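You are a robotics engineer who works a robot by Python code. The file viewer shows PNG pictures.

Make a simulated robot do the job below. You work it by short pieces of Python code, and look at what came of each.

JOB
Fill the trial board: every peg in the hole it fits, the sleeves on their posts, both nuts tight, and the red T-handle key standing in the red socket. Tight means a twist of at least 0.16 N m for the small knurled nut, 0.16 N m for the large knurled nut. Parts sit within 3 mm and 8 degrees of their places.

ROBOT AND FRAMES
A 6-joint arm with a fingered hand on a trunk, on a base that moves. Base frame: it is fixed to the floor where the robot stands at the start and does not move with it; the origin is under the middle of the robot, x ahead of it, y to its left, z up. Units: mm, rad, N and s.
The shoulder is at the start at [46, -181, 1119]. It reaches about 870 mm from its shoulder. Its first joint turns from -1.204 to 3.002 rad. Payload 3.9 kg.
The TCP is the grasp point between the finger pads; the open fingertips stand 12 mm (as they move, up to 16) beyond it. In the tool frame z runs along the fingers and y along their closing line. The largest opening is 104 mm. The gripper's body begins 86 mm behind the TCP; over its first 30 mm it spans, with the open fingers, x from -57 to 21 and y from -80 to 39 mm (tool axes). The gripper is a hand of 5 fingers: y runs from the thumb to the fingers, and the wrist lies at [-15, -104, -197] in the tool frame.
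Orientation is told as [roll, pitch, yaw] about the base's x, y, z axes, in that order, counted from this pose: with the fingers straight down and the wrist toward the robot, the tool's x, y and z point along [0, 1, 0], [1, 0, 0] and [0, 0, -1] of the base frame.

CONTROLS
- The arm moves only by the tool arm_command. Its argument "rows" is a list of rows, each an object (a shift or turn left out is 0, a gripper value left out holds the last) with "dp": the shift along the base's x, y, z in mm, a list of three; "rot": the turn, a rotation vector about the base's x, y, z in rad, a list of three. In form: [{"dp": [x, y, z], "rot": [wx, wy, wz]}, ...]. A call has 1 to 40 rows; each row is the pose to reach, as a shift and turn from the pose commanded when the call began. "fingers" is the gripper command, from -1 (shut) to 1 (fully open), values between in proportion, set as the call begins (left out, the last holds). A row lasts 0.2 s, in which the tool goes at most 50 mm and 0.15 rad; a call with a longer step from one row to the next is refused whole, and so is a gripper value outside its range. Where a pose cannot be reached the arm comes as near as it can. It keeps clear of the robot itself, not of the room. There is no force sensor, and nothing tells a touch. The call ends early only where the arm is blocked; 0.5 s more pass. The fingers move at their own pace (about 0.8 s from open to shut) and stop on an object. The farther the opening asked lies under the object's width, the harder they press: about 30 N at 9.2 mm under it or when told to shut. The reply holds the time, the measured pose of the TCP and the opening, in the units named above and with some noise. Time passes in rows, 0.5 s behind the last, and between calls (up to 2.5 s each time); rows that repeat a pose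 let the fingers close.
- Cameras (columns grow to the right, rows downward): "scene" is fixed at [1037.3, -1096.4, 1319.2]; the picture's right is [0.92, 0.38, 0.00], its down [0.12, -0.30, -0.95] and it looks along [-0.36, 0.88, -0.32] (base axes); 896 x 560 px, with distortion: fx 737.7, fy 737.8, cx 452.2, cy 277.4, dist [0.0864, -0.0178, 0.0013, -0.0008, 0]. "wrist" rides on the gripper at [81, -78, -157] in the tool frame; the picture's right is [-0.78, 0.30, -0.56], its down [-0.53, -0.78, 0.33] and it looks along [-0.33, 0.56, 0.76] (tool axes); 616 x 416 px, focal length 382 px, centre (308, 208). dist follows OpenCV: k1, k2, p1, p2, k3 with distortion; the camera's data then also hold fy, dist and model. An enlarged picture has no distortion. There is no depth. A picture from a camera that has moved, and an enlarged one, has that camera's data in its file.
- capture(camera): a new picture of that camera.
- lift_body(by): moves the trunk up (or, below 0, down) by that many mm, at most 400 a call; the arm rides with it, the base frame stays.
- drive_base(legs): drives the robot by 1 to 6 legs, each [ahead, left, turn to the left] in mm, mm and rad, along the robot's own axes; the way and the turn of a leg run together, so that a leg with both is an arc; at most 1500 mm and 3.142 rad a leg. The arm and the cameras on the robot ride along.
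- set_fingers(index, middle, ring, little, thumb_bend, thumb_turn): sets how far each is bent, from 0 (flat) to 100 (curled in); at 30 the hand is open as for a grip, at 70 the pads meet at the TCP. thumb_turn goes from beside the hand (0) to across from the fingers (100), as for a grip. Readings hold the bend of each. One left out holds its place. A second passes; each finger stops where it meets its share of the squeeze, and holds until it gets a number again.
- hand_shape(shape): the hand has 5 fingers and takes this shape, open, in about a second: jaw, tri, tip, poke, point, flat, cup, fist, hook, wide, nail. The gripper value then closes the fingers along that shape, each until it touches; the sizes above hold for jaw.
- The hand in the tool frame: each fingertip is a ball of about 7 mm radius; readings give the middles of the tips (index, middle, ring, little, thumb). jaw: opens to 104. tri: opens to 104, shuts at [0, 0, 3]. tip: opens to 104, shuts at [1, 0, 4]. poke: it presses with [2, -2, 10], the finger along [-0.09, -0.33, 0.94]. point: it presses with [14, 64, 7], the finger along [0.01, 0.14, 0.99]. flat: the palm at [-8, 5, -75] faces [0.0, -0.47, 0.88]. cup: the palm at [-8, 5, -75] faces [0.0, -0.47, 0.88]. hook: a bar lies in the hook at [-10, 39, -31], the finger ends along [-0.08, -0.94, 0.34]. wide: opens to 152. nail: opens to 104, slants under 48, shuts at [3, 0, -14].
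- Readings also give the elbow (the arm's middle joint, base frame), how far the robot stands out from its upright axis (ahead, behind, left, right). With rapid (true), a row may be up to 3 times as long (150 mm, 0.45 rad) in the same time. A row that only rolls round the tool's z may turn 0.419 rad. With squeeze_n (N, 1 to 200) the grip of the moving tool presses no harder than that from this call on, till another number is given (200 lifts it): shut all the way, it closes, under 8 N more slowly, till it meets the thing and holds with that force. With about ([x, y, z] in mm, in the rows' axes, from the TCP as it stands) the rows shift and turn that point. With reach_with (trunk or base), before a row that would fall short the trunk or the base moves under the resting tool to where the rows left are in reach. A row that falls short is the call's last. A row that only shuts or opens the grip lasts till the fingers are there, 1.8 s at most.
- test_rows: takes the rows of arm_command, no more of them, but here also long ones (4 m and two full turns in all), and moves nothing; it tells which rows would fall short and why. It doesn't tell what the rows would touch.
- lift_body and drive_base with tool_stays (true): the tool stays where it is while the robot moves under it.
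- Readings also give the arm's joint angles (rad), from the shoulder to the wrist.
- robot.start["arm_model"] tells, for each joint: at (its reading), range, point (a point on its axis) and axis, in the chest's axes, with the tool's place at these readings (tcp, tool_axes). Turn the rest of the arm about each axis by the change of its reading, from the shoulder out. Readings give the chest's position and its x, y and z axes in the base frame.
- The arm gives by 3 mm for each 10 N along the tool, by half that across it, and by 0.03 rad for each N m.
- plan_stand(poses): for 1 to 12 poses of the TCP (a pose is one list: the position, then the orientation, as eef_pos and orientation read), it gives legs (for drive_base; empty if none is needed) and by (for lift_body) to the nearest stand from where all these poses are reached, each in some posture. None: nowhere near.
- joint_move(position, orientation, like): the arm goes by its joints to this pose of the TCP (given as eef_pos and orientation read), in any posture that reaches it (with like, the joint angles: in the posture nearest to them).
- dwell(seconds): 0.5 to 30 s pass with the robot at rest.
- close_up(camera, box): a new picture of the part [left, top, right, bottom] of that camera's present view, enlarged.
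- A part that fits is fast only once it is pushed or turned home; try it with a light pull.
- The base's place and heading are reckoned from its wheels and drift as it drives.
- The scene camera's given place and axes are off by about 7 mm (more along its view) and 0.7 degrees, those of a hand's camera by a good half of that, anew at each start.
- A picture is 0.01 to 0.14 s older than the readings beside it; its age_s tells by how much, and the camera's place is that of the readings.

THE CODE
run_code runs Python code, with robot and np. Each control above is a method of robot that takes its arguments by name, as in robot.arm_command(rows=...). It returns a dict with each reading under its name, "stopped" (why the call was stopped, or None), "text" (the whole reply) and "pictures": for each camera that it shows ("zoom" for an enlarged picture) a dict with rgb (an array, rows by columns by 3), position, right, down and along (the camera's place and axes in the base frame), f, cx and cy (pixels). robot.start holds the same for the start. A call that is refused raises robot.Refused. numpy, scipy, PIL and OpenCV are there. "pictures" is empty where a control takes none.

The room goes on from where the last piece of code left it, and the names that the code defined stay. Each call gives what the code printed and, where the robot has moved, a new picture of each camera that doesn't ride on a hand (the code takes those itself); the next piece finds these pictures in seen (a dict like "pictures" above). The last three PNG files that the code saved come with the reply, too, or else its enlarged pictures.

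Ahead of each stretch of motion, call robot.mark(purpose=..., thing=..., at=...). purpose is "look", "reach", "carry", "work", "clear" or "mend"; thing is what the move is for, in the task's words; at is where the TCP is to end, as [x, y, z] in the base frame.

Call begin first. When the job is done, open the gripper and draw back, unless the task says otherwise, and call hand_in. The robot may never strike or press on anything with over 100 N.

Request:
begin()

```text
The code runs in /workdir/runs/start0.
t: 0.0
eef_pos: [412.7, -298.0, 1070.3]
orientation: [0.002, 0.0, -0.001]
opening: 103.6
shape: jaw
bend: [30.0, 30.0, 30.0, 30.0, 30.0, 97.0]
fingertips: [[6.3, 57.8, 2.0], [-10.7, 58.2, 4.4], [-28.1, 58.8, -0.1], [-42.4, 57.3, -18.5], [0.3, -59.0, 1.5]]
joint angles: [1.007, 1.033, 0.0, 2.07, -1.95, 2.021, -2.67]
elbow: [195.0, -466.4, 1032.3]
trunk travel left (down, up): [-229.0, 228.0]
robot x, y, heading: [0.1, 0.4, -0.0]
stands out: [489.0, 284.0, 284.0, 548.0]
chest position: [8.8, -4.0, 1124.0]
chest axes: [[0.9905, 0.0005, -0.1377], [0.0, 1.0, 0.0035], [0.1377, -0.0035, 0.9905]]
at 0 s; pictures: scene
```

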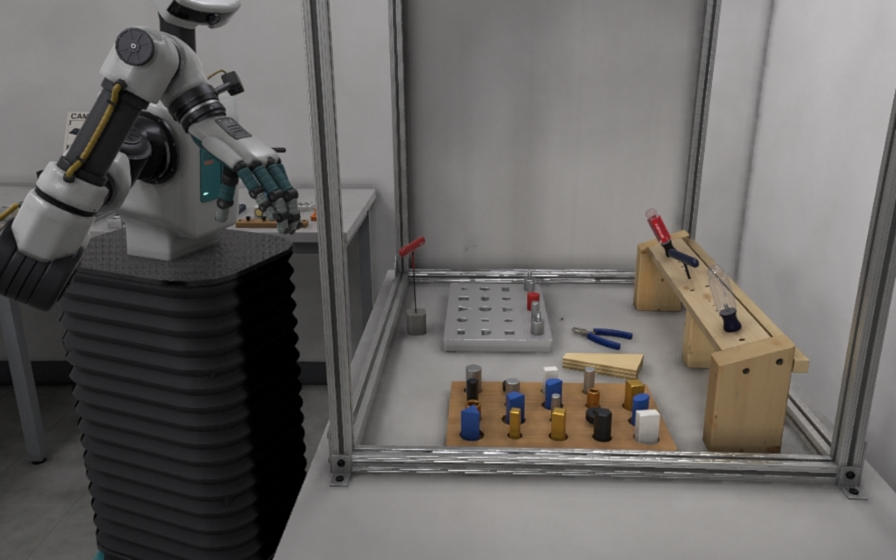

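```python
import json
from PIL import Image
s=robot.start
print({k:(v if k!='pictures' else None) for k,v in s.items()})
for k,p in s['pictures'].items():
    print(k,{a:b for a,b in p.items() if a!='rgb'})
def sv(p,n): Image.fromarray(np.asarray(p['rgb']).astype(np.uint8)).save(n)
r=robot.close_up(camera='scene',box=[430,340,690,470]); zt=r['pictures']['zoom']; sv(zt,'z1.png'); print({a:b for a,b in zt.items() if a!='rgb'}, zt['rgb'].shape)
r=robot.close_up(camera='scene',box=[390,230,590,360]); zb=r['pictures']['zoom']; sv(zb,'z2.png')
r=robot.capture(camera='wrist'); w=r['pictures']['wrist']; sv(w,'w.png'); print({a:b for a,b in w.items() if a!='rgb'})
```

```text
{'stopped': None, 'text': 't: 0.0\neef_pos: [412.7, -298.0, 1070.3]\norientation: [0.002, 0.0, -0.001]\nopening: 103.6\nshape: jaw\nbend: [30.0, 30.0, 30.0, 30.0, 30.0, 97.0]\nfingertips: [[6.3, 57.8, 2.0], [-10.7, 58.2, 4.4], [-28.1, 58.8, -0.1], [-42.4, 57.3, -18.5], [0.3, -59.0, 1.5]]\njoint angles: [1.007, 1.033, 0.0, 2.07, -1.95, 2.021, -2.67]\nelbow: [195.0, -466.4, 1032.3]\ntrunk travel left (down, up): [-229.0, 228.0]\nrobot x, y, heading: [0.1, 0.4, -0.0]\nstands out: [489.0, 284.0, 284.0, 548.0]\nchest position: [8.8, -4.0, 1124.0]\nchest axes: [[0.9905, 0.0005, -0.1377], [0.0, 1.0, 0.0035], [0.1377, -0.0035, 0.9905]]', 't': 0.0, 'eef_pos': [412.7, -298.0, 1070.3], 'orientation': [0.002, 0.0, -0.001], 'opening': 103.6, 'shape': 'jaw', 'bend': [30.0, 30.0, 30.0, 30.0, 30.0, 97.0], 'fingertips': [[6.3, 57.8, 2.0], [-10.7, 58.2, 4.4], [-28.1, 58.8, -0.1], [-42.4, 57.3, -18.5], [0.3, -59.0, 1.5]], 'joint angles': [1.007, 1.033, 0.0, 2.07, -1.95, 2.021, -2.67], 'elbow': [195.0, -466.4, 1032.3], 'trunk travel left (down, up)': [-229.0, 228.0], 'robot x, y, heading': [0.1, 0.4, -0.0], 'stands out': [489.0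, 284.0, 284.0, 548.0], 'chest position': [8.8, -4.0, 1124.0], 'chest axes': [[0.9905, 0.0005, -0.1377], [0.0, 1.0, 0.0035], [0.1377, -0.0035, 0.9905]], 'pictures': None, 'arm_model': {'at': [1.00775, 1.03376, 0.0, 2.06909, -1.94988, 2.02057, -2.6707], 'range': [[-1.15192, 2.96706], [-0.40143, 2.56563], [0.0, 0.0], [0.03491, 2.51327], [-2.86234, 2.86234], [-2.00713, 2.00713], [-3.00197, 3.00197]], 'point': [[38.2, -107.7, 1.3], [38.2, -177.4, 1.5], [81.1, -262.8, -25.2], [197.2, -462.0, -62.4], [241.5, -444.5, 27.2], [275.5, -304.3, 186.8], [314.4, -304.6, 147.9]], 'axis': [[-0.0005, -1.0, 0.0035], [-0.5326, -0.0027, -0.8464], [0.0, 0.0, 0.0], [-0.7275, -0.5097, 0.4594], [0.2611, 0.4136, 0.8723], [-0.3202, 0.8895, -0.3259], [0.7066, -0.0049, -0.7076]], 'slides': [False, False, False, False, False, False, False], 'tcp': [406.3, -290.5, 5.9], 'tool_axes': [[0.001, 1.0, -0.006], [0.9904, -0.0001, 0.1384], [0.1384, -0.0061, -0.9904]]}}
scene {'position': array([ 1037.3, -1096.4,  1319.2]), 'right': array([0.9242, 0.3818, 0.    ]), 'down': array([ 0.1227, -0.2971, -0.9469]), 'along': array([-0.3615,  0.8752, -0.3215]), 'f': 737.7, 'cx': 452.2, 'cy': 277.4, 'fy': 737.8, 'dist': array([ 0.0864, -0.0178,  0.0013, -0.0008,  0.    ]), 'model': 'radial', 'age_s': 0.081}
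wrist {'position': array([ 334.5, -217.7, 1228.2]), 'right': array([ 0.2962, -0.7764,  0.5563]), 'down': array([-0.7771, -0.5345, -0.3323]), 'along': array([ 0.5553, -0.334 , -0.7617]), 'f': 382.2, 'cx': 308.0, 'cy': 208.0, 'age_s': 0.093}
{'position': array([ 1037.3, -1096.4,  1319.2]), 'right': array([0.9242, 0.3818, 0.    ]), 'down': array([ 0.1227, -0.2971, -0.9469]), 'along': array([-0.3615,  0.8752, -0.3215]), 'f': 2562.2, 'cx': 77.0, 'cy': -158.3, 'age_s': 0.081} (563, 896, 3)
{'position': array([ 334.5, -217.7, 1228.2]), 'right': array([ 0.2962, -0.7764,  0.5563]), 'down': array([-0.7771, -0.5345, -0.3323]), 'along': array([ 0.5553, -0.334 , -0.7617]), 'f': 382.2, 'cx': 308.0, 'cy': 208.0, 'age_s': 0.093}
at 0 s; pictures: z1.png, z2.png, w.png
```

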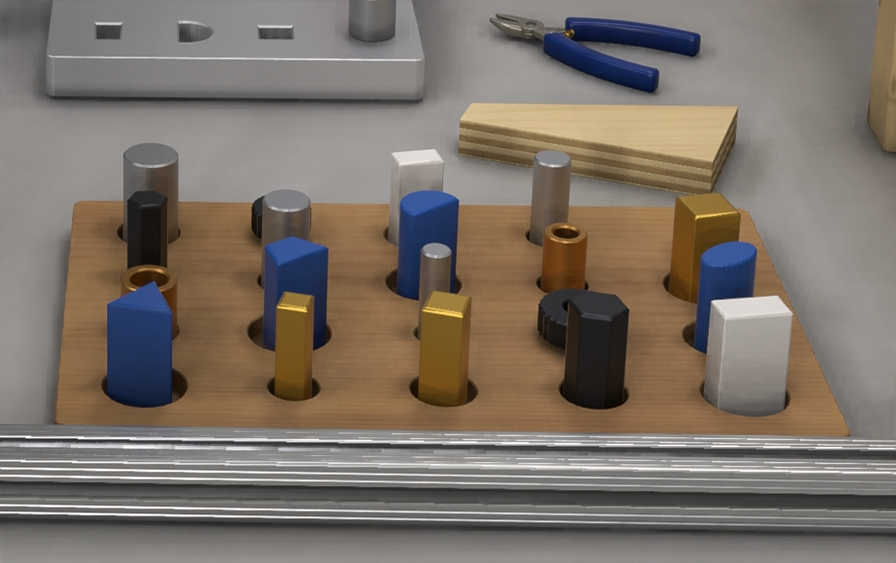

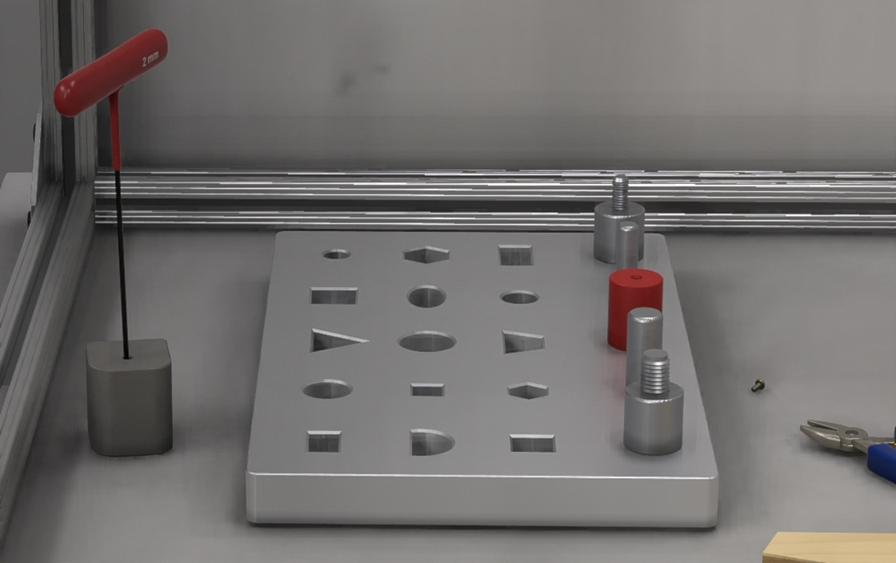

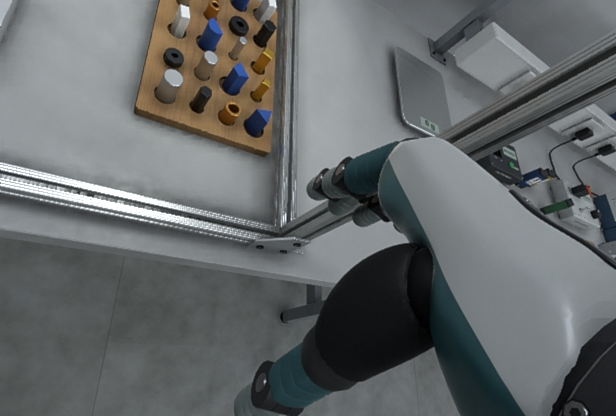

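```python
import cv2, pickle, os
r=robot.close_up(camera='wrist',box=[120,0,320,170]); zw=r['pictures']['zoom']; sv(zw,'z3.png')
r=robot.close_up(camera='scene',box=[435,270,565,360]); zb2=r['pictures']['zoom']; sv(zb2,'z2.png')
r=robot.capture(camera='scene'); sc=r['pictures']['scene']
Image.fromarray(sc['rgb']).resize((1792,1120),Image.LANCZOS).save('s.png')
print(os.getcwd(), os.listdir('.'))
```

```text
/workdir/runs/start0 ['now.json', '.link', '.new', '.mark', 's.png', 'w.png', '.shown', 'z3.png', 'z1.png', 'printed.txt', 'pics', 'z2.png']
at 0 s; pictures: z3.png, z2.png, s.png
```

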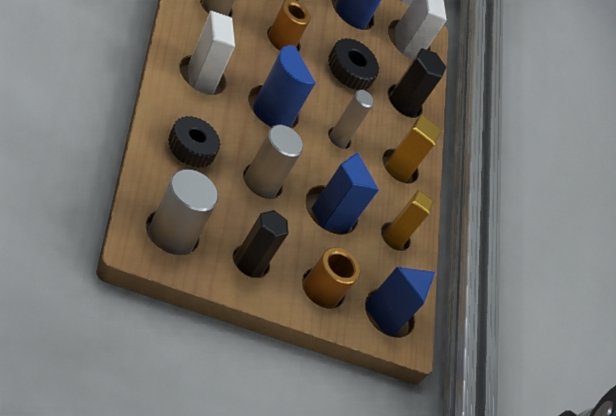

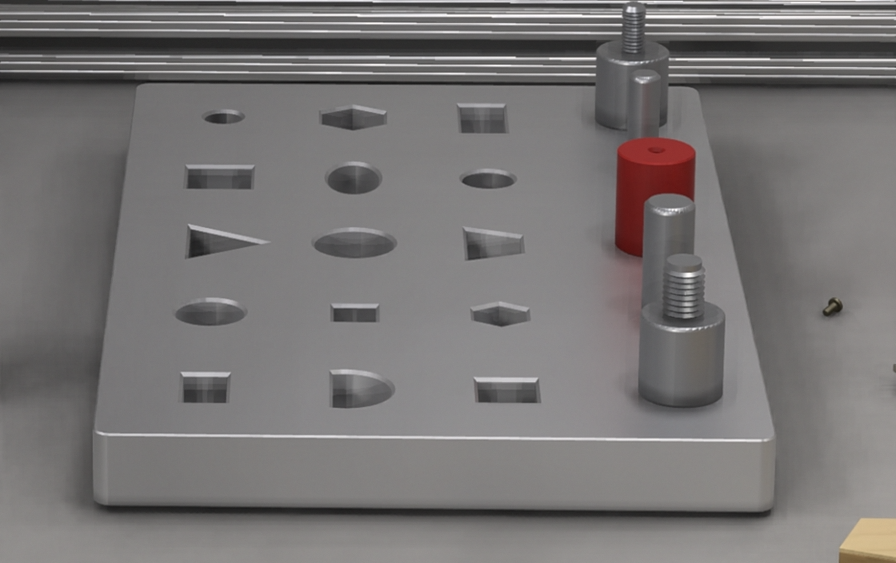

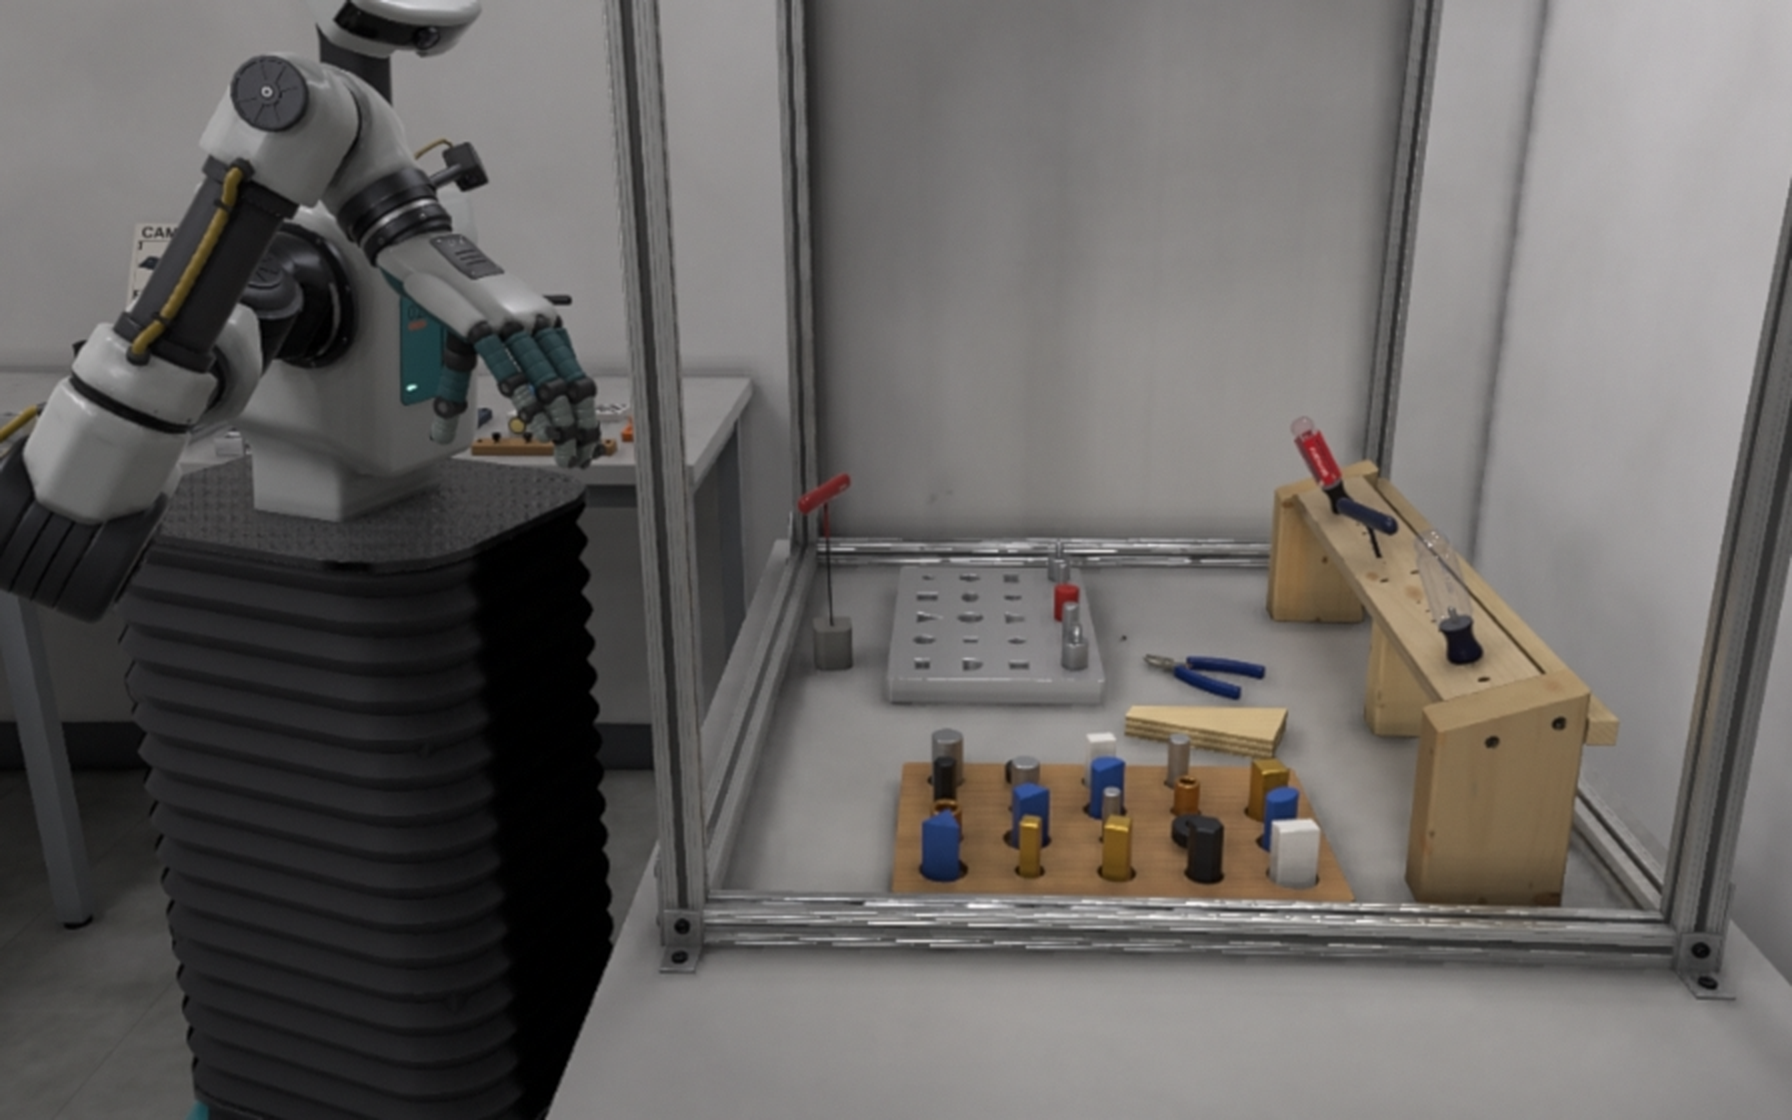

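```python
def ray(p,u,v):
    if 'dist' in p and p.get('dist') is not None:
        K=np.array([[p['f'],0,p['cx']],[0,p.get('fy',p['f']),p['cy']],[0,0,1.]])
        x,y=cv2.undistortPoints(np.array([[[u,v]]],float),K,np.array(p['dist'],float))[0,0]
    else: x,y=(u-p['cx'])/p['f'],(v-p['cy'])/p['f']
    d=np.array(p['right'])*x+np.array(p['down'])*y+np.array(p['along'])
    return np.array(p['position'],float),d/np.linalg.norm(d)
def onz(p,u,v,z):
    o,d=ray(p,u,v); return o+d*(z-o[2])/d[2]
def tri(*obs):
    A=np.zeros((3,3));b=np.zeros(3);R=[]
    for p,u,v in obs:
        o,d=ray(p,u,v);M=np.eye(3)-np.outer(d,d);A+=M;b+=M@o;R.append((o,M))
    X=np.linalg.solve(A,b)
    return X,[round(float(np.linalg.norm(M@(X-o))),2) for o,M in R]
def proj(p,X):
    X=np.asarray(X,float)-np.array(p['position'])
    x,y,z=X@np.array(p['right']),X@np.array(p['down']),X@np.array(p['along'])
    x,y=x/z,y/z
    if 'dist' in p and p.get('dist') is not None:
        k1,k2,p1,p2,k3=p['dist'];r2=x*x+y*y;k=1+k1*r2+k2*r2**2+k3*r2**3
        x,y=x*k+2*p1*x*y+p2*(r2+2*x*x),y*k+p1*(r2+2*y*y)+2*p2*x*y
    return np.stack([p['cx']+p['f']*x,p['cy']+p.get('fy',p['f'])*y],-1)
np.set_printoptions(precision=2,suppress=True,linewidth=160)
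for n,a,b in [('biggrey',(151,154),(191,189)),('hexs',(147,197),(273,224)),('greym',(286,200),(283,141)),('greys',(435,250),(363,100)),('sleeveL',(149,277),(340,264)),('hexL',(597,304),(430,64)),('brassrect',(295,299),(421,203)),('traycorner',(75,203),(97,263)),('traycorner2',(56,422),(428,376)),('white',(417,157),(220,28))]:
    print(n,*tri((zt,*a),(zw,*b)))
print(tri((sc,341,478),(w,300,248)))
```

```text
biggrey [ 678.23 -155.19  830.15] [6.08, 6.08]
hexs [ 691.64 -196.04  830.89] [6.41, 6.41]
greym [ 746.14 -175.05  829.93] [6.27, 6.27]
greys [ 815.44 -195.88  830.29] [6.56, 6.56]
sleeveL [ 708.37 -236.47  817.59] [5.96, 5.96]
hexL [ 884.64 -215.87  830.58] [6.64, 6.64]
brassrect [ 775.56 -255.88  830.79] [6.67, 6.67]
traycorner [ 635.17 -138.05  790.64] [6.09, 6.09]
traycorner2 [ 699.8  -315.3   793.53] [6.69, 6.69]
white [ 786.25 -114.14  829.71] [6.05, 6.05]
(array([ 598.94, -418.41,  784.16]), [8.56, 8.56])
at 0 s; pictures: none, as the robot has not moved
```

```python
zT=770
for n,(u,v) in dict(postNL=(341,478),postNR=(851,490),postFL=(403,283),keybase=(416,333),rackNL=(705,449),rackNR=(780,452),rackFL=(634,308)).items():
    print(n,onz(sc,u,v,zT))
for n,(u,v) in dict(bNL=(95,505),bNR=(772,510)).items(): print(n,onz(zb2,u,v,zT))
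for n,(u,v) in dict(bNL=(95,433),bNR=(773,438),bFL=(136,85),bFR=(697,88),h00=(223,116),h04=(205,387),h20=(483,118),h24=(507,390),stud=(681,388)).items(): print(n,onz(zb2,u,v,zT+20))
for n,(u,v) in dict(t1=(75,203),t2=(56,422),t3=(745,209),t4=(849,434)).items(): print(n,onz(zt,u,v,zT+20))
print(robot.start['arm_model'])
```

```text
postNL [ 592.97 -393.25  770.  ]
postNR [1186.16 -166.51  770.  ]
postFL [331.88 319.72 770.  ]
keybase [481.41  69.9  770.  ]
rackNL [1015.97 -141.59  770.  ]
rackNR [1108.14 -108.73  770.  ]
rackFL [839.6  360.92 770.  ]
bNL [561.32  15.84 770.  ]
bNR [741.01  86.36 770.  ]
bNL [559.26  20.86 790.  ]
bNR [739.08  91.29 790.  ]
bFL [454.25 303.71 790.  ]
bFR [635.13 375.02 790.  ]
h00 [493.95 285.44 790.  ]
h04 [575.83  64.01 790.  ]
h20 [576.44 317.33 790.  ]
h24 [658.13  95.59 790.  ]
stud [704.64 116.42 790.  ]
t1 [ 636.15 -127.6   790.  ]
t2 [ 700.32 -301.77  790.  ]
t3 [918.14 -17.55 790.  ]
t4 [ 983.76 -193.93  790.  ]
{'at': [1.00775, 1.03376, 0.0, 2.06909, -1.94988, 2.02057, -2.6707], 'range': [[-1.15192, 2.96706], [-0.40143, 2.56563], [0.0, 0.0], [0.03491, 2.51327], [-2.86234, 2.86234], [-2.00713, 2.00713], [-3.00197, 3.00197]], 'point': [[38.2, -107.7, 1.3], [38.2, -177.4, 1.5], [81.1, -262.8, -25.2], [197.2, -462.0, -62.4], [241.5, -444.5, 27.2], [275.5, -304.3, 186.8], [314.4, -304.6, 147.9]], 'axis': [[-0.0005, -1.0, 0.0035], [-0.5326, -0.0027, -0.8464], [0.0, 0.0, 0.0], [-0.7275, -0.5097, 0.4594], [0.2611, 0.4136, 0.8723], [-0.3202, 0.8895, -0.3259], [0.7066, -0.0049, -0.7076]], 'slides': [False, False, False, False, False, False, False], 'tcp': [406.3, -290.5, 5.9], 'tool_axes': [[0.001, 1.0, -0.006], [0.9904, -0.0001, 0.1384], [0.1384, -0.0061, -0.9904]]}
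at 0 s; pictures: none, as the robot has not moved
```

```python
import time
from scipy.spatial.transform import Rotation as Rot
from scipy.optimize import least_squares
AM=robot.start['arm_model']
Q0=np.array(AM['at']);PT=np.array(AM['point']);AX=np.array(AM['axis']);RNG=np.array(AM['range'])
AXn=np.array([a/np.linalg.norm(a) if np.linalg.norm(a)>0 else a for a in AX])
T0=np.array(AM['tcp']);RT0=Rot.from_matrix(np.array(AM['tool_axes']).T).as_matrix()
RD=np.array([[0,1,0],[1,0,0],[0,0,-1.]]).T
def rod(a,t):
    K=np.array([[0,-a[2],a[1]],[a[2],0,-a[0]],[-a[1],a[0],0]]);return np.eye(3)+np.sin(t)*K+(1-np.cos(t))*K@K
def rv(v):
    v=np.asarray(v,float);n=np.linalg.norm(v)
    return np.eye(3) if n<1e-12 else rod(v/n,n)
def Rz(t): return rod(np.array([0,0,1.]),t)
def ori2R(o): return Rot.from_euler('xyz',o).as_matrix()@RD
def R2ori(R): return Rot.from_matrix(R@RD.T).as_euler('xyz')
def fk(q,cp,cR):
    R=cR.copy();t=np.array(cp,float);pts=[];axs=[];Ts=[]
    for i in range(7):
        p=R@PT[i]+t;a=R@AXn[i];pts.append(p);axs.append(a)
        if i!=2:
            Ri=rod(a,q[i]-Q0[i]);R=Ri@R;t=Ri@(t-p)+p
        Ts.append((R,t))
    return R@T0+t,R@RT0,np.array(pts),np.array(axs),Ts
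IDX=[0,1,3,4,5,6]
def ik(P,Rt,q,cp,cR,it=40):
    q=np.array(q,float)
    for k in range(it):
        p,R,pts,axs,_=fk(q,cp,cR)
        e=np.r_[P-p,200*Rot.from_matrix(Rt@R.T).as_rotvec()]
        if np.linalg.norm(e)<0.05: break
        J=np.array([np.r_[np.cross(axs[i],p-pts[i]),200*axs[i]] for i in IDX]).T
        dq=np.linalg.solve(J.T@J+25*np.eye(6),J.T@e)
        m=np.abs(dq).max()
        if m>0.3:dq*=0.3/m
        q[IDX]+=dq
        q[IDX]=np.clip(q[IDX],RNG[IDX,0],RNG[IDX,1])
    return q,np.linalg.norm(e)
cp0=np.array(s['chest position']);cR0=Rot.from_matrix(np.array(s['chest axes']).T).as_matrix()
p,R,pts,axs,_=fk(s['joint angles'],cp0,cR0);print(p,R2ori(R));print(pts)
for n,X in [('wrist',pts[5]),('elbow',pts[3]),('tcp',p)]: print(n,proj(sc,X))
TH=np.radians(21.2);U=np.array([np.cos(TH),np.sin(TH),0]);V=np.array([-np.sin(TH),np.cos(TH),0])
def uv(X): return np.array([X@U,X@V,X[2]])
def xyz(u,v,z): return u*U+v*V+np.array([0,0,z])
P=[list(xyz(u,v,830))+[0,0,TH+y] for u,v in [(580,-510),(820,-510),(580,-370),(570,90),(700,90)] for y in (0,0.8)]
print(robot.plan_stand(poses=P))
r=robot.close_up(camera='scene',box=[190,100,340,260]); sv(r['pictures']['zoom'],'z1.png')
```

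```text
[ 411.92 -293.99 1072.51] [-0. -0.  0.]
[[  46.82 -111.69 1119.65]
 [  46.84 -181.39 1119.6 ]
 [  85.68 -266.63 1086.88]
 [ 195.63 -465.55 1033.17]
 [ 251.85 -448.27 1115.86]
 [ 307.4  -308.54 1269.71]
 [ 340.55 -308.67 1225.8 ]]
wrist [162.25  62.99]
elbow [ 23.1  261.85]
tcp [251.92 217.36]
{'stopped': None, 'text': 'legs: None\nby: None', 'legs': None, 'by': None, 'pictures': {}}
at 0 s; pictures: scene, z1.png
```

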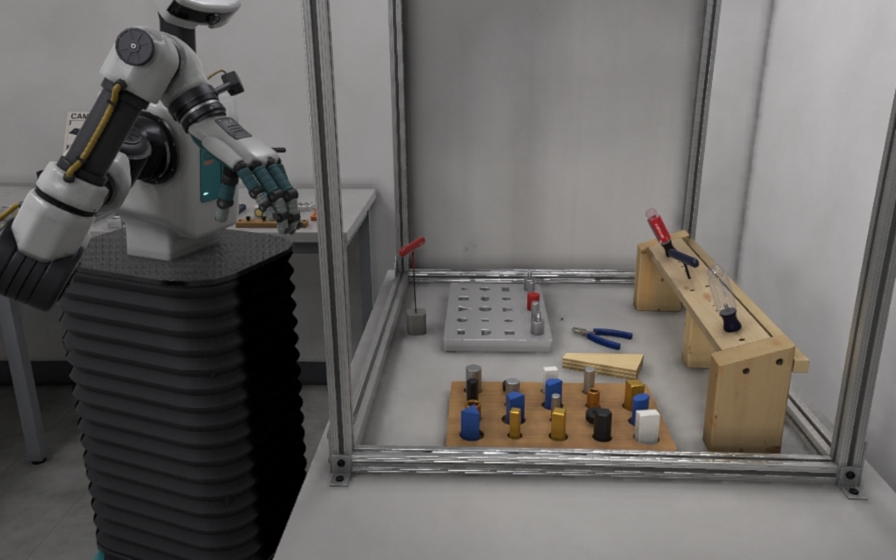

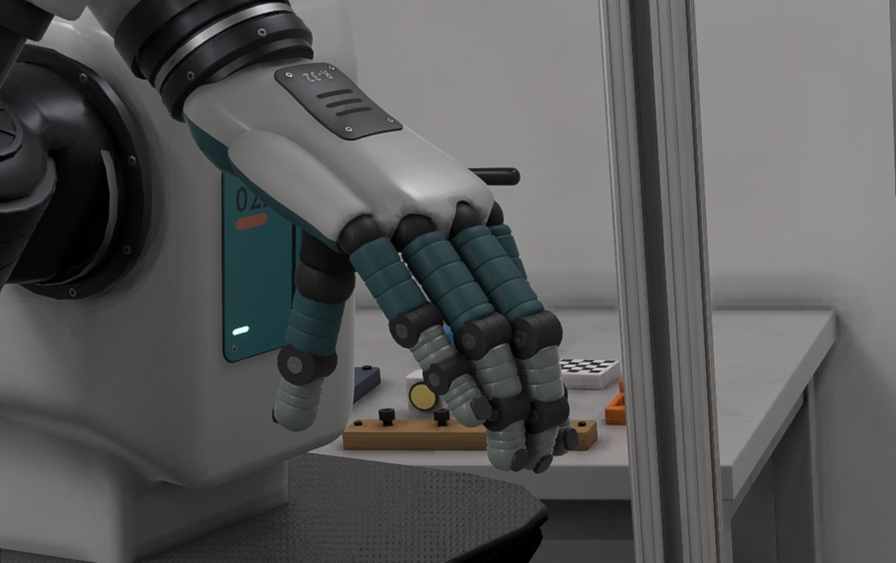

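```python
ZS={}
def zoom(cam,box,name=None):
    r=robot.close_up(camera=cam,box=[float(b) for b in box]); p=r['pictures']['zoom']
    if name: sv(p,name)
    return p
ZS['t1']=zoom('scene',[445,360,585,448],'z1.png')
ZS['t2']=zoom('scene',[540,360,680,448],'z2.png')
ZS['w1']=zoom('wrist',[150,0,290,95],'z3.png')
print({k:(v['f'],v['rgb'].shape) for k,v in ZS.items()})
```

```text
{'t1': (4736.8, (563, 896, 3)), 't2': (4739.6, (563, 896, 3)), 'w1': (1673.4, (416, 616, 3))}
at 0 s; pictures: z1.png, z2.png, z3.png
```

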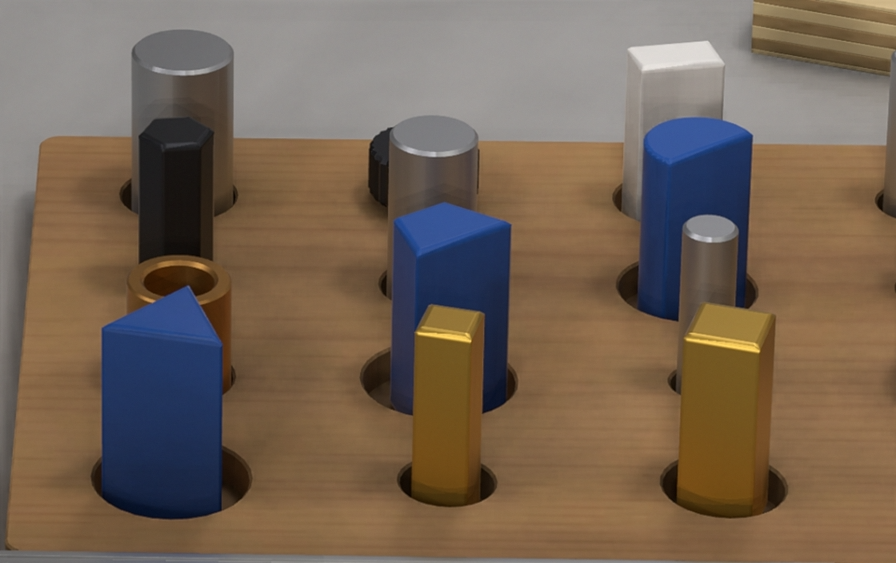

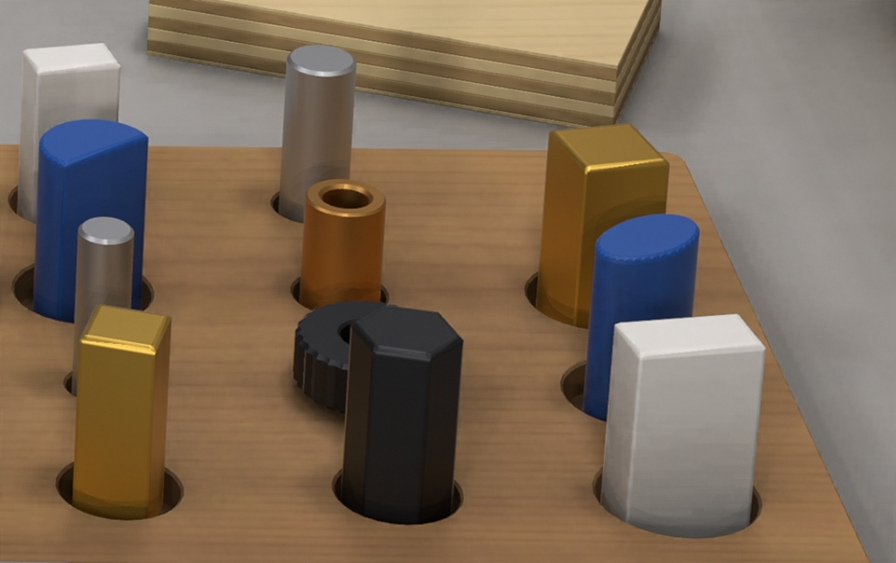

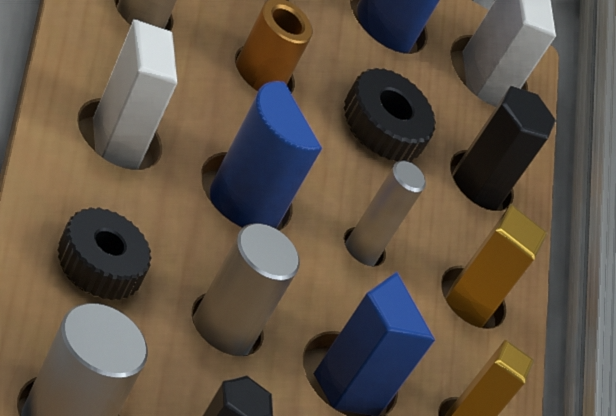

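```python
from PIL import ImageDraw
def ortho(p,z,u0,u1,v0,v1,res=4,grid=10):
    us=u0+(np.arange(int((u1-u0)*res))+.5)/res; vs=v1-(np.arange(int((v1-v0)*res))+.5)/res
    uu,vv=np.meshgrid(us,vs)
    X=uu[...,None]*U+vv[...,None]*V+np.array([0,0,z])
    m=proj(p,X).astype(np.float32)
    im=cv2.remap(np.ascontiguousarray(p['rgb']),m[...,0],m[...,1],cv2.INTER_CUBIC)
    I=Image.fromarray(im);d=ImageDraw.Draw(I)
    if grid:
        for u in range(int(np.ceil(u0/grid))*grid,int(u1),grid):
            d.line([((u-u0)*res,0),((u-u0)*res,6)],fill='yellow')
            if u%(2*grid)==0:d.text(((u-u0)*res-8,8),str(u),fill='yellow')
        for v in range(int(np.ceil(v0/grid))*grid,int(v1),grid):
            d.line([(0,(v1-v)*res),(6,(v1-v)*res)],fill='yellow')
            if v%(2*grid)==0:d.text((8,(v1-v)*res-5),str(v),fill='yellow')
    return I
ortho(zt,830,540,860,-540,-340,4).save('o1.png')
ortho(zb2,790,520,740,-200,130,4).save('o2.png')
```

```text
at 0 s; pictures: o1.png, o2.png
```

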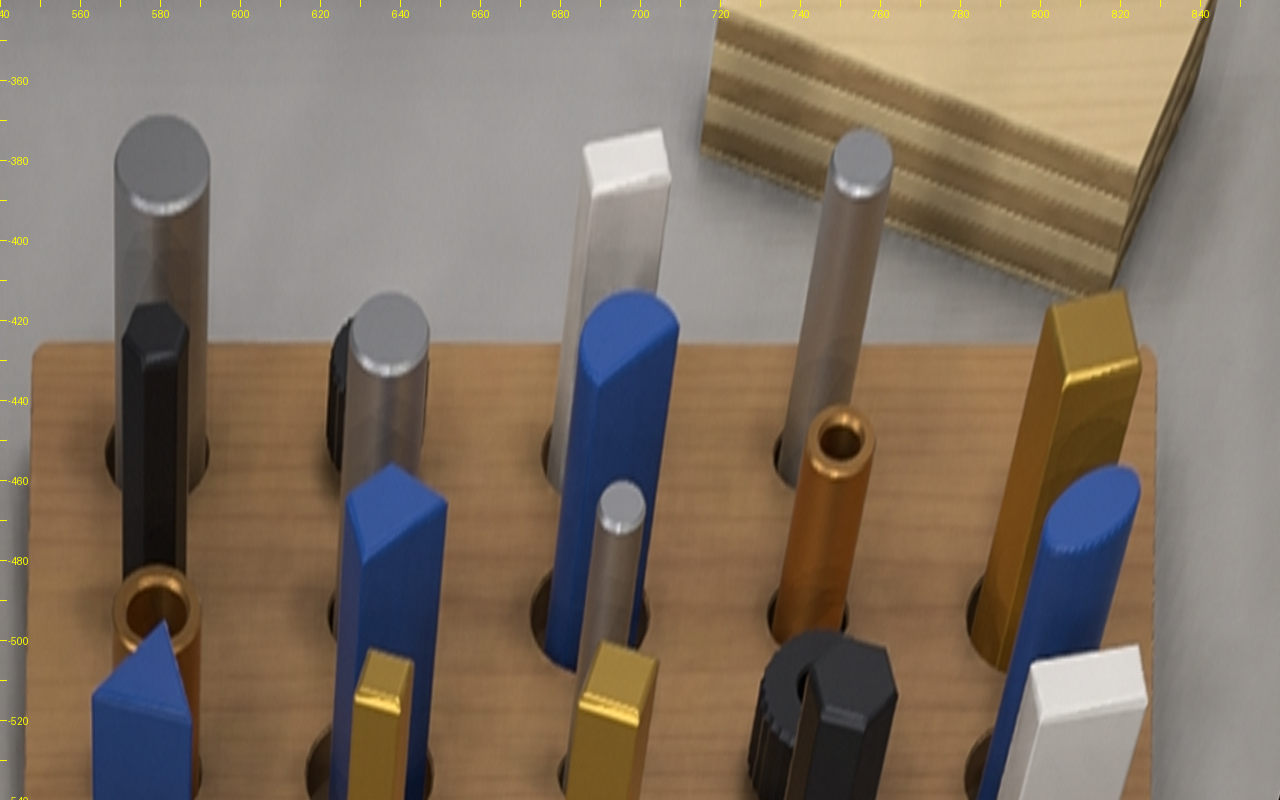

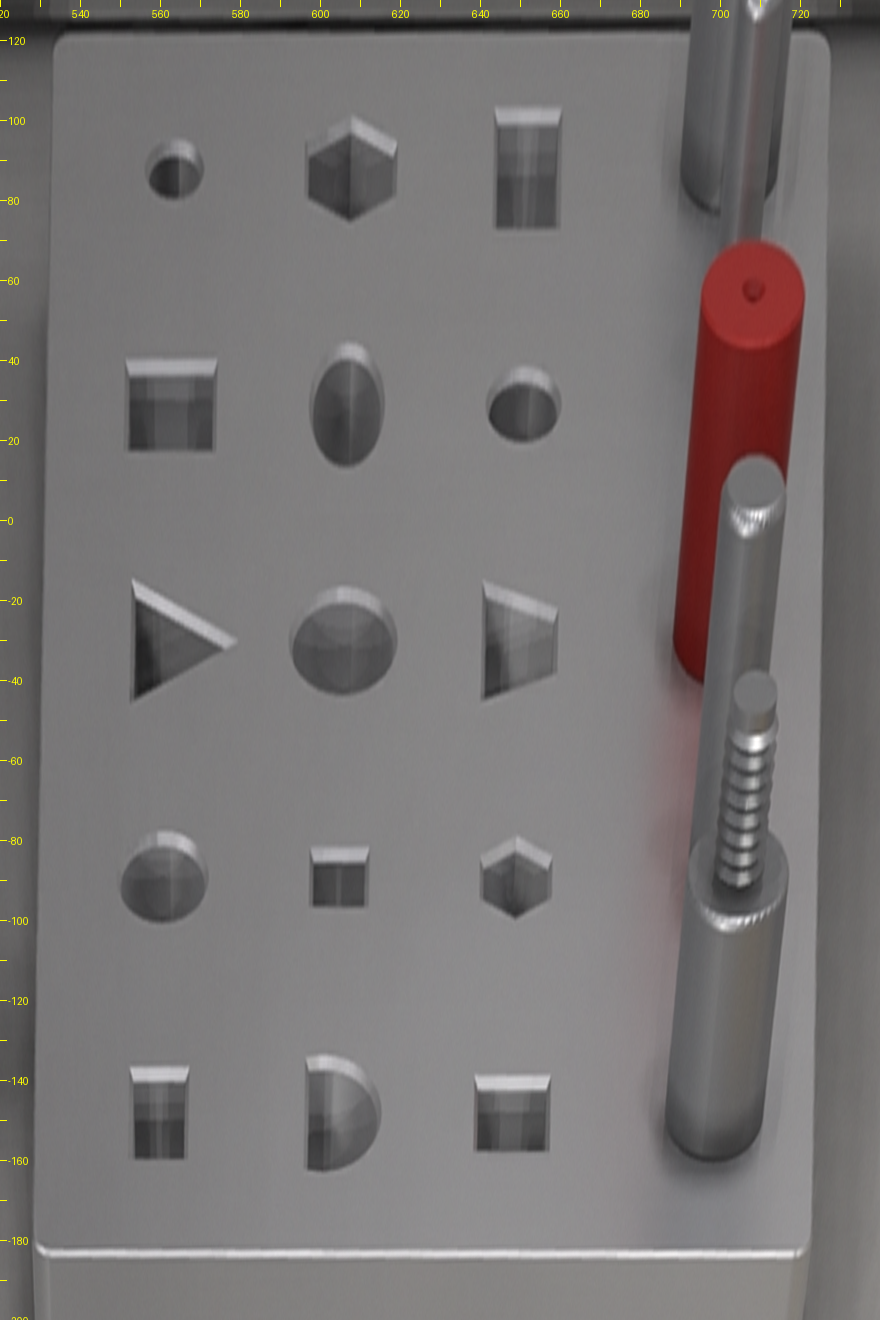

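```python
for z in (950,980,1010):
    print(z,[onz(sc,u/2,v/2,z)[:2] for u,v in [(582,485),(550,515),(470,552),(400,565),(330,562),(130,548),(530,465)]])
print('edge',[uv(onz(sc,u/2,v/2,770)) for u,v in [(550,1118),(655,850),(700,745),(778,542)]])
print('edge w',[uv(onz(w,u,v,770)) for u,v in [(0,237),(150,258),(330,286)]])
print('post',[uv(onz(sc,u/2,v/2,770)) for u,v in [(660,970),(698,972),(1690,995),(1733,998),(818,562),(1270,568)]])
ZS['k']=zoom('scene',[380,228,480,345],'z1.png')
ZS['p']=zoom('scene',[300,400,440,500],'z2.png')
ZS['b']=zoom('scene',[40,380,340,560],'z3.png')
```

```text
950 [array([279.41, -21.31]), array([ 306.94, -108.64]), array([ 307.58, -213.56]), array([ 278.99, -258.49]), array([ 226.11, -272.61]), array([  62.91, -303.4 ]), array([195.82,  17.5 ])]
980 [array([ 341.  , -108.67]), array([ 366.29, -188.9 ]), array([ 366.87, -285.3 ]), array([ 340.61, -326.58]), array([ 292.02, -339.55]), array([ 142.09, -367.84]), array([264.19, -73.02])]
1010 [array([ 402.58, -196.02]), array([ 425.63, -269.17]), array([ 426.17, -357.03]), array([ 402.23, -394.66]), array([ 357.94, -406.49]), array([ 221.26, -432.27]), array([ 332.57, -163.53])]
edge [array([ 364.58, -730.63,  770.  ]), array([ 369.09, -449.82,  770.  ]), array([ 375.24, -278.71,  770.  ]), array([384.48, 263.92, 770.  ])]
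edge w [array([ 355.93, -271.64,  770.  ]), array([ 356.53, -411.18,  770.  ]), array([ 353.43, -671.18,  770.  ])]
post [array([ 399.33, -596.22,  770.  ]), array([ 423.55, -598.12,  770.  ]), array([1031.02, -600.12,  770.  ]), array([1055.1 , -601.65,  770.  ]), array([437.53, 192.21, 770.  ]), array([947.08, 183.12, 770.  ])]
at 0 s; pictures: z1.png, z2.png, z3.png
```

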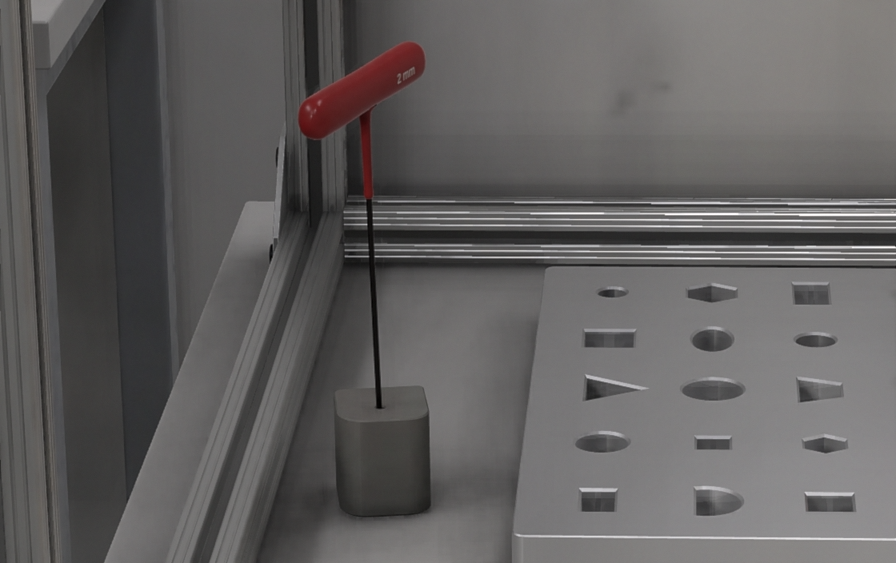

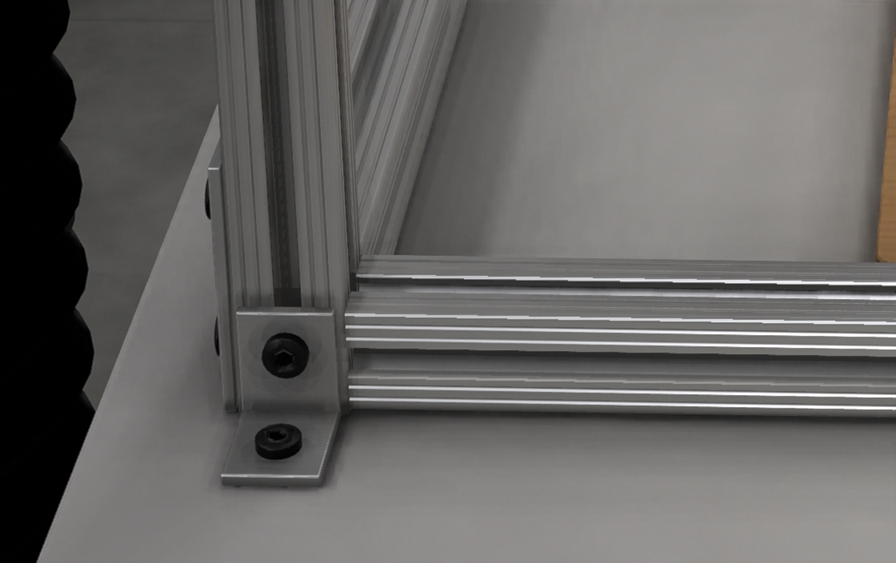

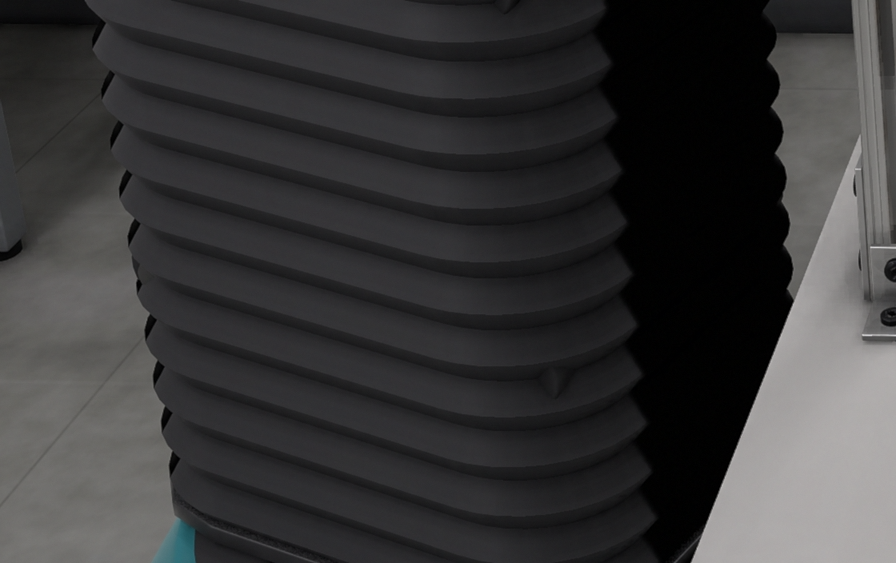

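```python
def rodB(a,t):
    K=np.zeros((len(a),3,3));K[:,0,1]=-a[:,2];K[:,0,2]=a[:,1];K[:,1,0]=a[:,2];K[:,1,2]=-a[:,0];K[:,2,0]=-a[:,1];K[:,2,1]=a[:,0]
    return np.eye(3)+np.sin(t)[:,None,None]*K+(1-np.cos(t))[:,None,None]*(K@K)
def fkB(q):
    N=len(q);R=np.tile(np.eye(3),(N,1,1));t=np.zeros((N,3));pts=np.zeros((N,7,3));axs=np.zeros((N,7,3))
    for i in range(7):
        p=R@PT[i]+t;a=R@AXn[i];pts[:,i]=p;axs[:,i]=a
        if i!=2:
            Ri=rodB(a,q[:,i]-Q0[i]);R=Ri@R;t=np.einsum('nij,nj->ni',Ri,t-p)+p
    return R@T0+t,R@RT0,pts,axs
def ikB(P,Rt,q,it=15):
    q=q.copy()
    for k in range(it):
        p,R,pts,axs=fkB(q)
        e=np.c_[P-p,200*Rot.from_matrix(Rt@R.transpose(0,2,1)).as_rotvec()]
        J=np.concatenate([np.cross(axs[:,IDX],p[:,None]-pts[:,IDX]),200*axs[:,IDX]],2).transpose(0,2,1)
        Jt=J.transpose(0,2,1)
        dq=np.linalg.solve(Jt@J+25*np.eye(6),(Jt@e[...,None]))[...,0]
        m=np.abs(dq).max(1,keepdims=True);dq*=np.minimum(1,0.4/np.maximum(m,1e-9))
        q[:,IDX]=np.clip(q[:,IDX]+dq,RNG[IDX,0],RNG[IDX,1])
    p,R,pts,axs=fkB(q)
    e=np.c_[P-p,200*Rot.from_matrix(Rt@R.transpose(0,2,1)).as_rotvec()]
    return q,np.linalg.norm(e,axis=1),pts,axs
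qA,e=ik(np.array([550,-200,830.]),RD,Q0,cp0,cR0,100);print(qA,e)
qb=qA.copy();qb[4]+=np.pi;qb[5]*=-1;qb[6]+=np.pi
qB,e=ik(np.array([550,-200,830.]),RD,qb,cp0,cR0,100);print(qB,e)
print(fk(qA,cp0,cR0)[2]);print(fk(qB,cp0,cR0)[2])
xs=np.arange(300,801,100);ys=np.arange(-600,301,100)
G=np.array([(x,y) for x in xs for y in ys],float)
def yawrange(G,z,q0,y0=0):
    P=(np.c_[G,np.full(len(G),z)]-cp0)@cR0
    def RT(y): return np.tile(cR0.T@Rz(np.radians(y))@RD,(len(G),1,1))
    qs,e,_,_=ikB(P,RT(y0),np.tile(q0,(len(G),1)),40)
    ok={y0:e<1}
    for sg in (1,-1):
        q=qs
        for y in range(y0+sg*10,sg*241,sg*10):
            q,e,_,_=ikB(P,RT(y),q,10);ok[y]=e<1
    Y=sorted(ok);M=np.array([ok[y] for y in Y]).T
    out=[]
    for m in M:
        best=(0,0,0);st=None
        for i,b in enumerate(list(m)+[False]):
            if b and st is None: st=i
            if not b and st is not None:
                if i-st>best[0]:best=(i-st,Y[st],Y[i-1])
                st=None
        out.append('%4d:%-4d'%best[1:] if best[0] else '    -    ')
    return np.array(out).reshape(len(xs),len(ys))
for nm,q0 in (('A',qA),('B',qB)):
    for z in (730,830,930):
        print(nm,z,'   '.join('%7d'%y for y in ys))
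        o=yawrange(G,z,q0)
        for x,rw in zip(xs,o):print(x,'  ',' '.join(rw))
```

```text
[ 0.58  0.36  0.    1.87 -2.79  1.65 -3.  ] 6.894910847839889
[ 0.57 -0.11  0.    1.93 -0.11 -1.72 -0.04] 0.04305595572241655
[[  46.82 -111.69 1119.65]
 [  46.82 -181.39 1119.59]
 [  86.29 -216.48 1035.59]
 [ 205.39 -298.27  852.09]
 [ 297.11 -298.17  895.5 ]
 [ 445.52 -215.01 1027.19]
 [ 478.65 -215.05  983.28]]
[[  46.82 -111.69 1119.65]
 [  46.82 -181.39 1119.59]
 [  88.61 -170.45 1030.26]
 [ 213.13 -144.79  834.35]
 [ 302.54 -145.43  882.33]
 [ 445.51 -215.11 1027.21]
 [ 478.61 -215.06  983.26]]
A 730    -600      -500      -400      -300      -200      -100         0       100       200       300
300        -     -130:-100 -240:-60  -240:-230    0:30       -         -         -         -         -    
400    -110:-50  -150:-40   -60:-10   -30:10      0:10       -         -         -         -         -    
500     -70:-40   -60:-20   -40:-10   -20:0        -         -     -240:-240 -240:-240     -         -    
600        -      -40:-30   -30:-20      -         -         -         -         -         -         -    
700        -         -         -         -         -         -         -         -         -         -    
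800        -         -         -         -         -         -         -         -         -         -    
A 830    -600      -500      -400      -300      -200      -100         0       100       200       300
300    -240:-140 -240:-240 -240:-230 -240:-240   70:80       -         -         -         -         -    
400     190:240  -240:-70  -240:-140  -40:0     -10:20       -         -         -         -         -    
500     -80:-30   -70:-20   -50:-10   -30:0       0:0        -         -         -         -         -    
600     -50:-40   -40:-30   -30:-20   -10:-10      -     -230:-230     -         -         -         -    
700        -         -         -         -         -         -         -         -         -         -    
800        -         -         -         -         -         -         -         -         -         -    
A 930    -600      -500      -400      -300      -200      -100         0       100       200       300
300    -240:-150 -230:-140     -     -240:-160     -         -         -         -         -         -    
400    -100:-90   210:240  -240:-50  -240:-200    0:20       -         -         -         -         -    
500     -70:-30   -70:-20   -50:-10   -20:0       0:0        -         -         -         -         -    
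600     -40:-40   -40:-30   -30:-20   -20:-10      -         -         -         -         -         -    
700        -         -         -         -         -         -         -         -         -         -    
800        -         -         -         -         -         -         -         -         -         -    
B 730    -600      -500      -400      -300      -200      -100         0       100       200       300
300        -      130:160   100:130  -100:-10    60:110    30:100      -         -         -         -    
400        -     -130:-50  -100:-10  -100:100   -20:90     40:70     50:100   110:110      -         -    
500    -130:30   -160:80   -110:90   -110:90   -110:90     20:90     80:100      -         -         -    
600     -70:-10  -100:30   -120:60   -120:90   -120:110   -10:110    40:110    90:100      -         -    
700        -         -      -60:10    -70:40    -70:50    -50:60      0:50       -         -         -    
800        -         -         -         -         -         -         -         -         -         -    
B 830    -600      -500      -400      -300      -200      -100         0       100       200       300
300      90:140   130:130   130:230   110:130      -       50:90       -         -         -         -    
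400    -100:-90  -170:-80  -100:-50   -70:0     -10:90     30:80     50:60       -         -         -    
500    -140:40   -100:80    -80:80    -80:80    -50:70     30:50       -         -         -         -    
600     -90:10   -110:40   -130:80   -110:90   -100:80      0:90     50:120   110:110      -         -    
700        -      -10:-10   -80:30    -80:50    -80:60    -70:70     20:70       -         -         -    
800        -         -         -         -         -         -         -         -         -         -    
B 930    -600      -500      -400      -300      -200      -100         0       100       200       300
300     100:150      -      140:140   120:130      -         -         -         -         -         -    
400      50:50     70:80     80:100    70:70     50:80       -         -         -         -         -    
500    -140:50    -60:60    -30:70      0:70    -40:-20      -         -         -         -         -    
600    -100:10   -120:50   -100:70    -80:60    -80:60      0:50     60:70    110:110      -         -    
700        -      -60:0     -80:30    -90:50    -80:70    -70:70     20:70     60:60       -         -    
800        -         -         -         -         -         -         -         -         -         -
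at 0 s; pictures: none, as the robot has not moved
```

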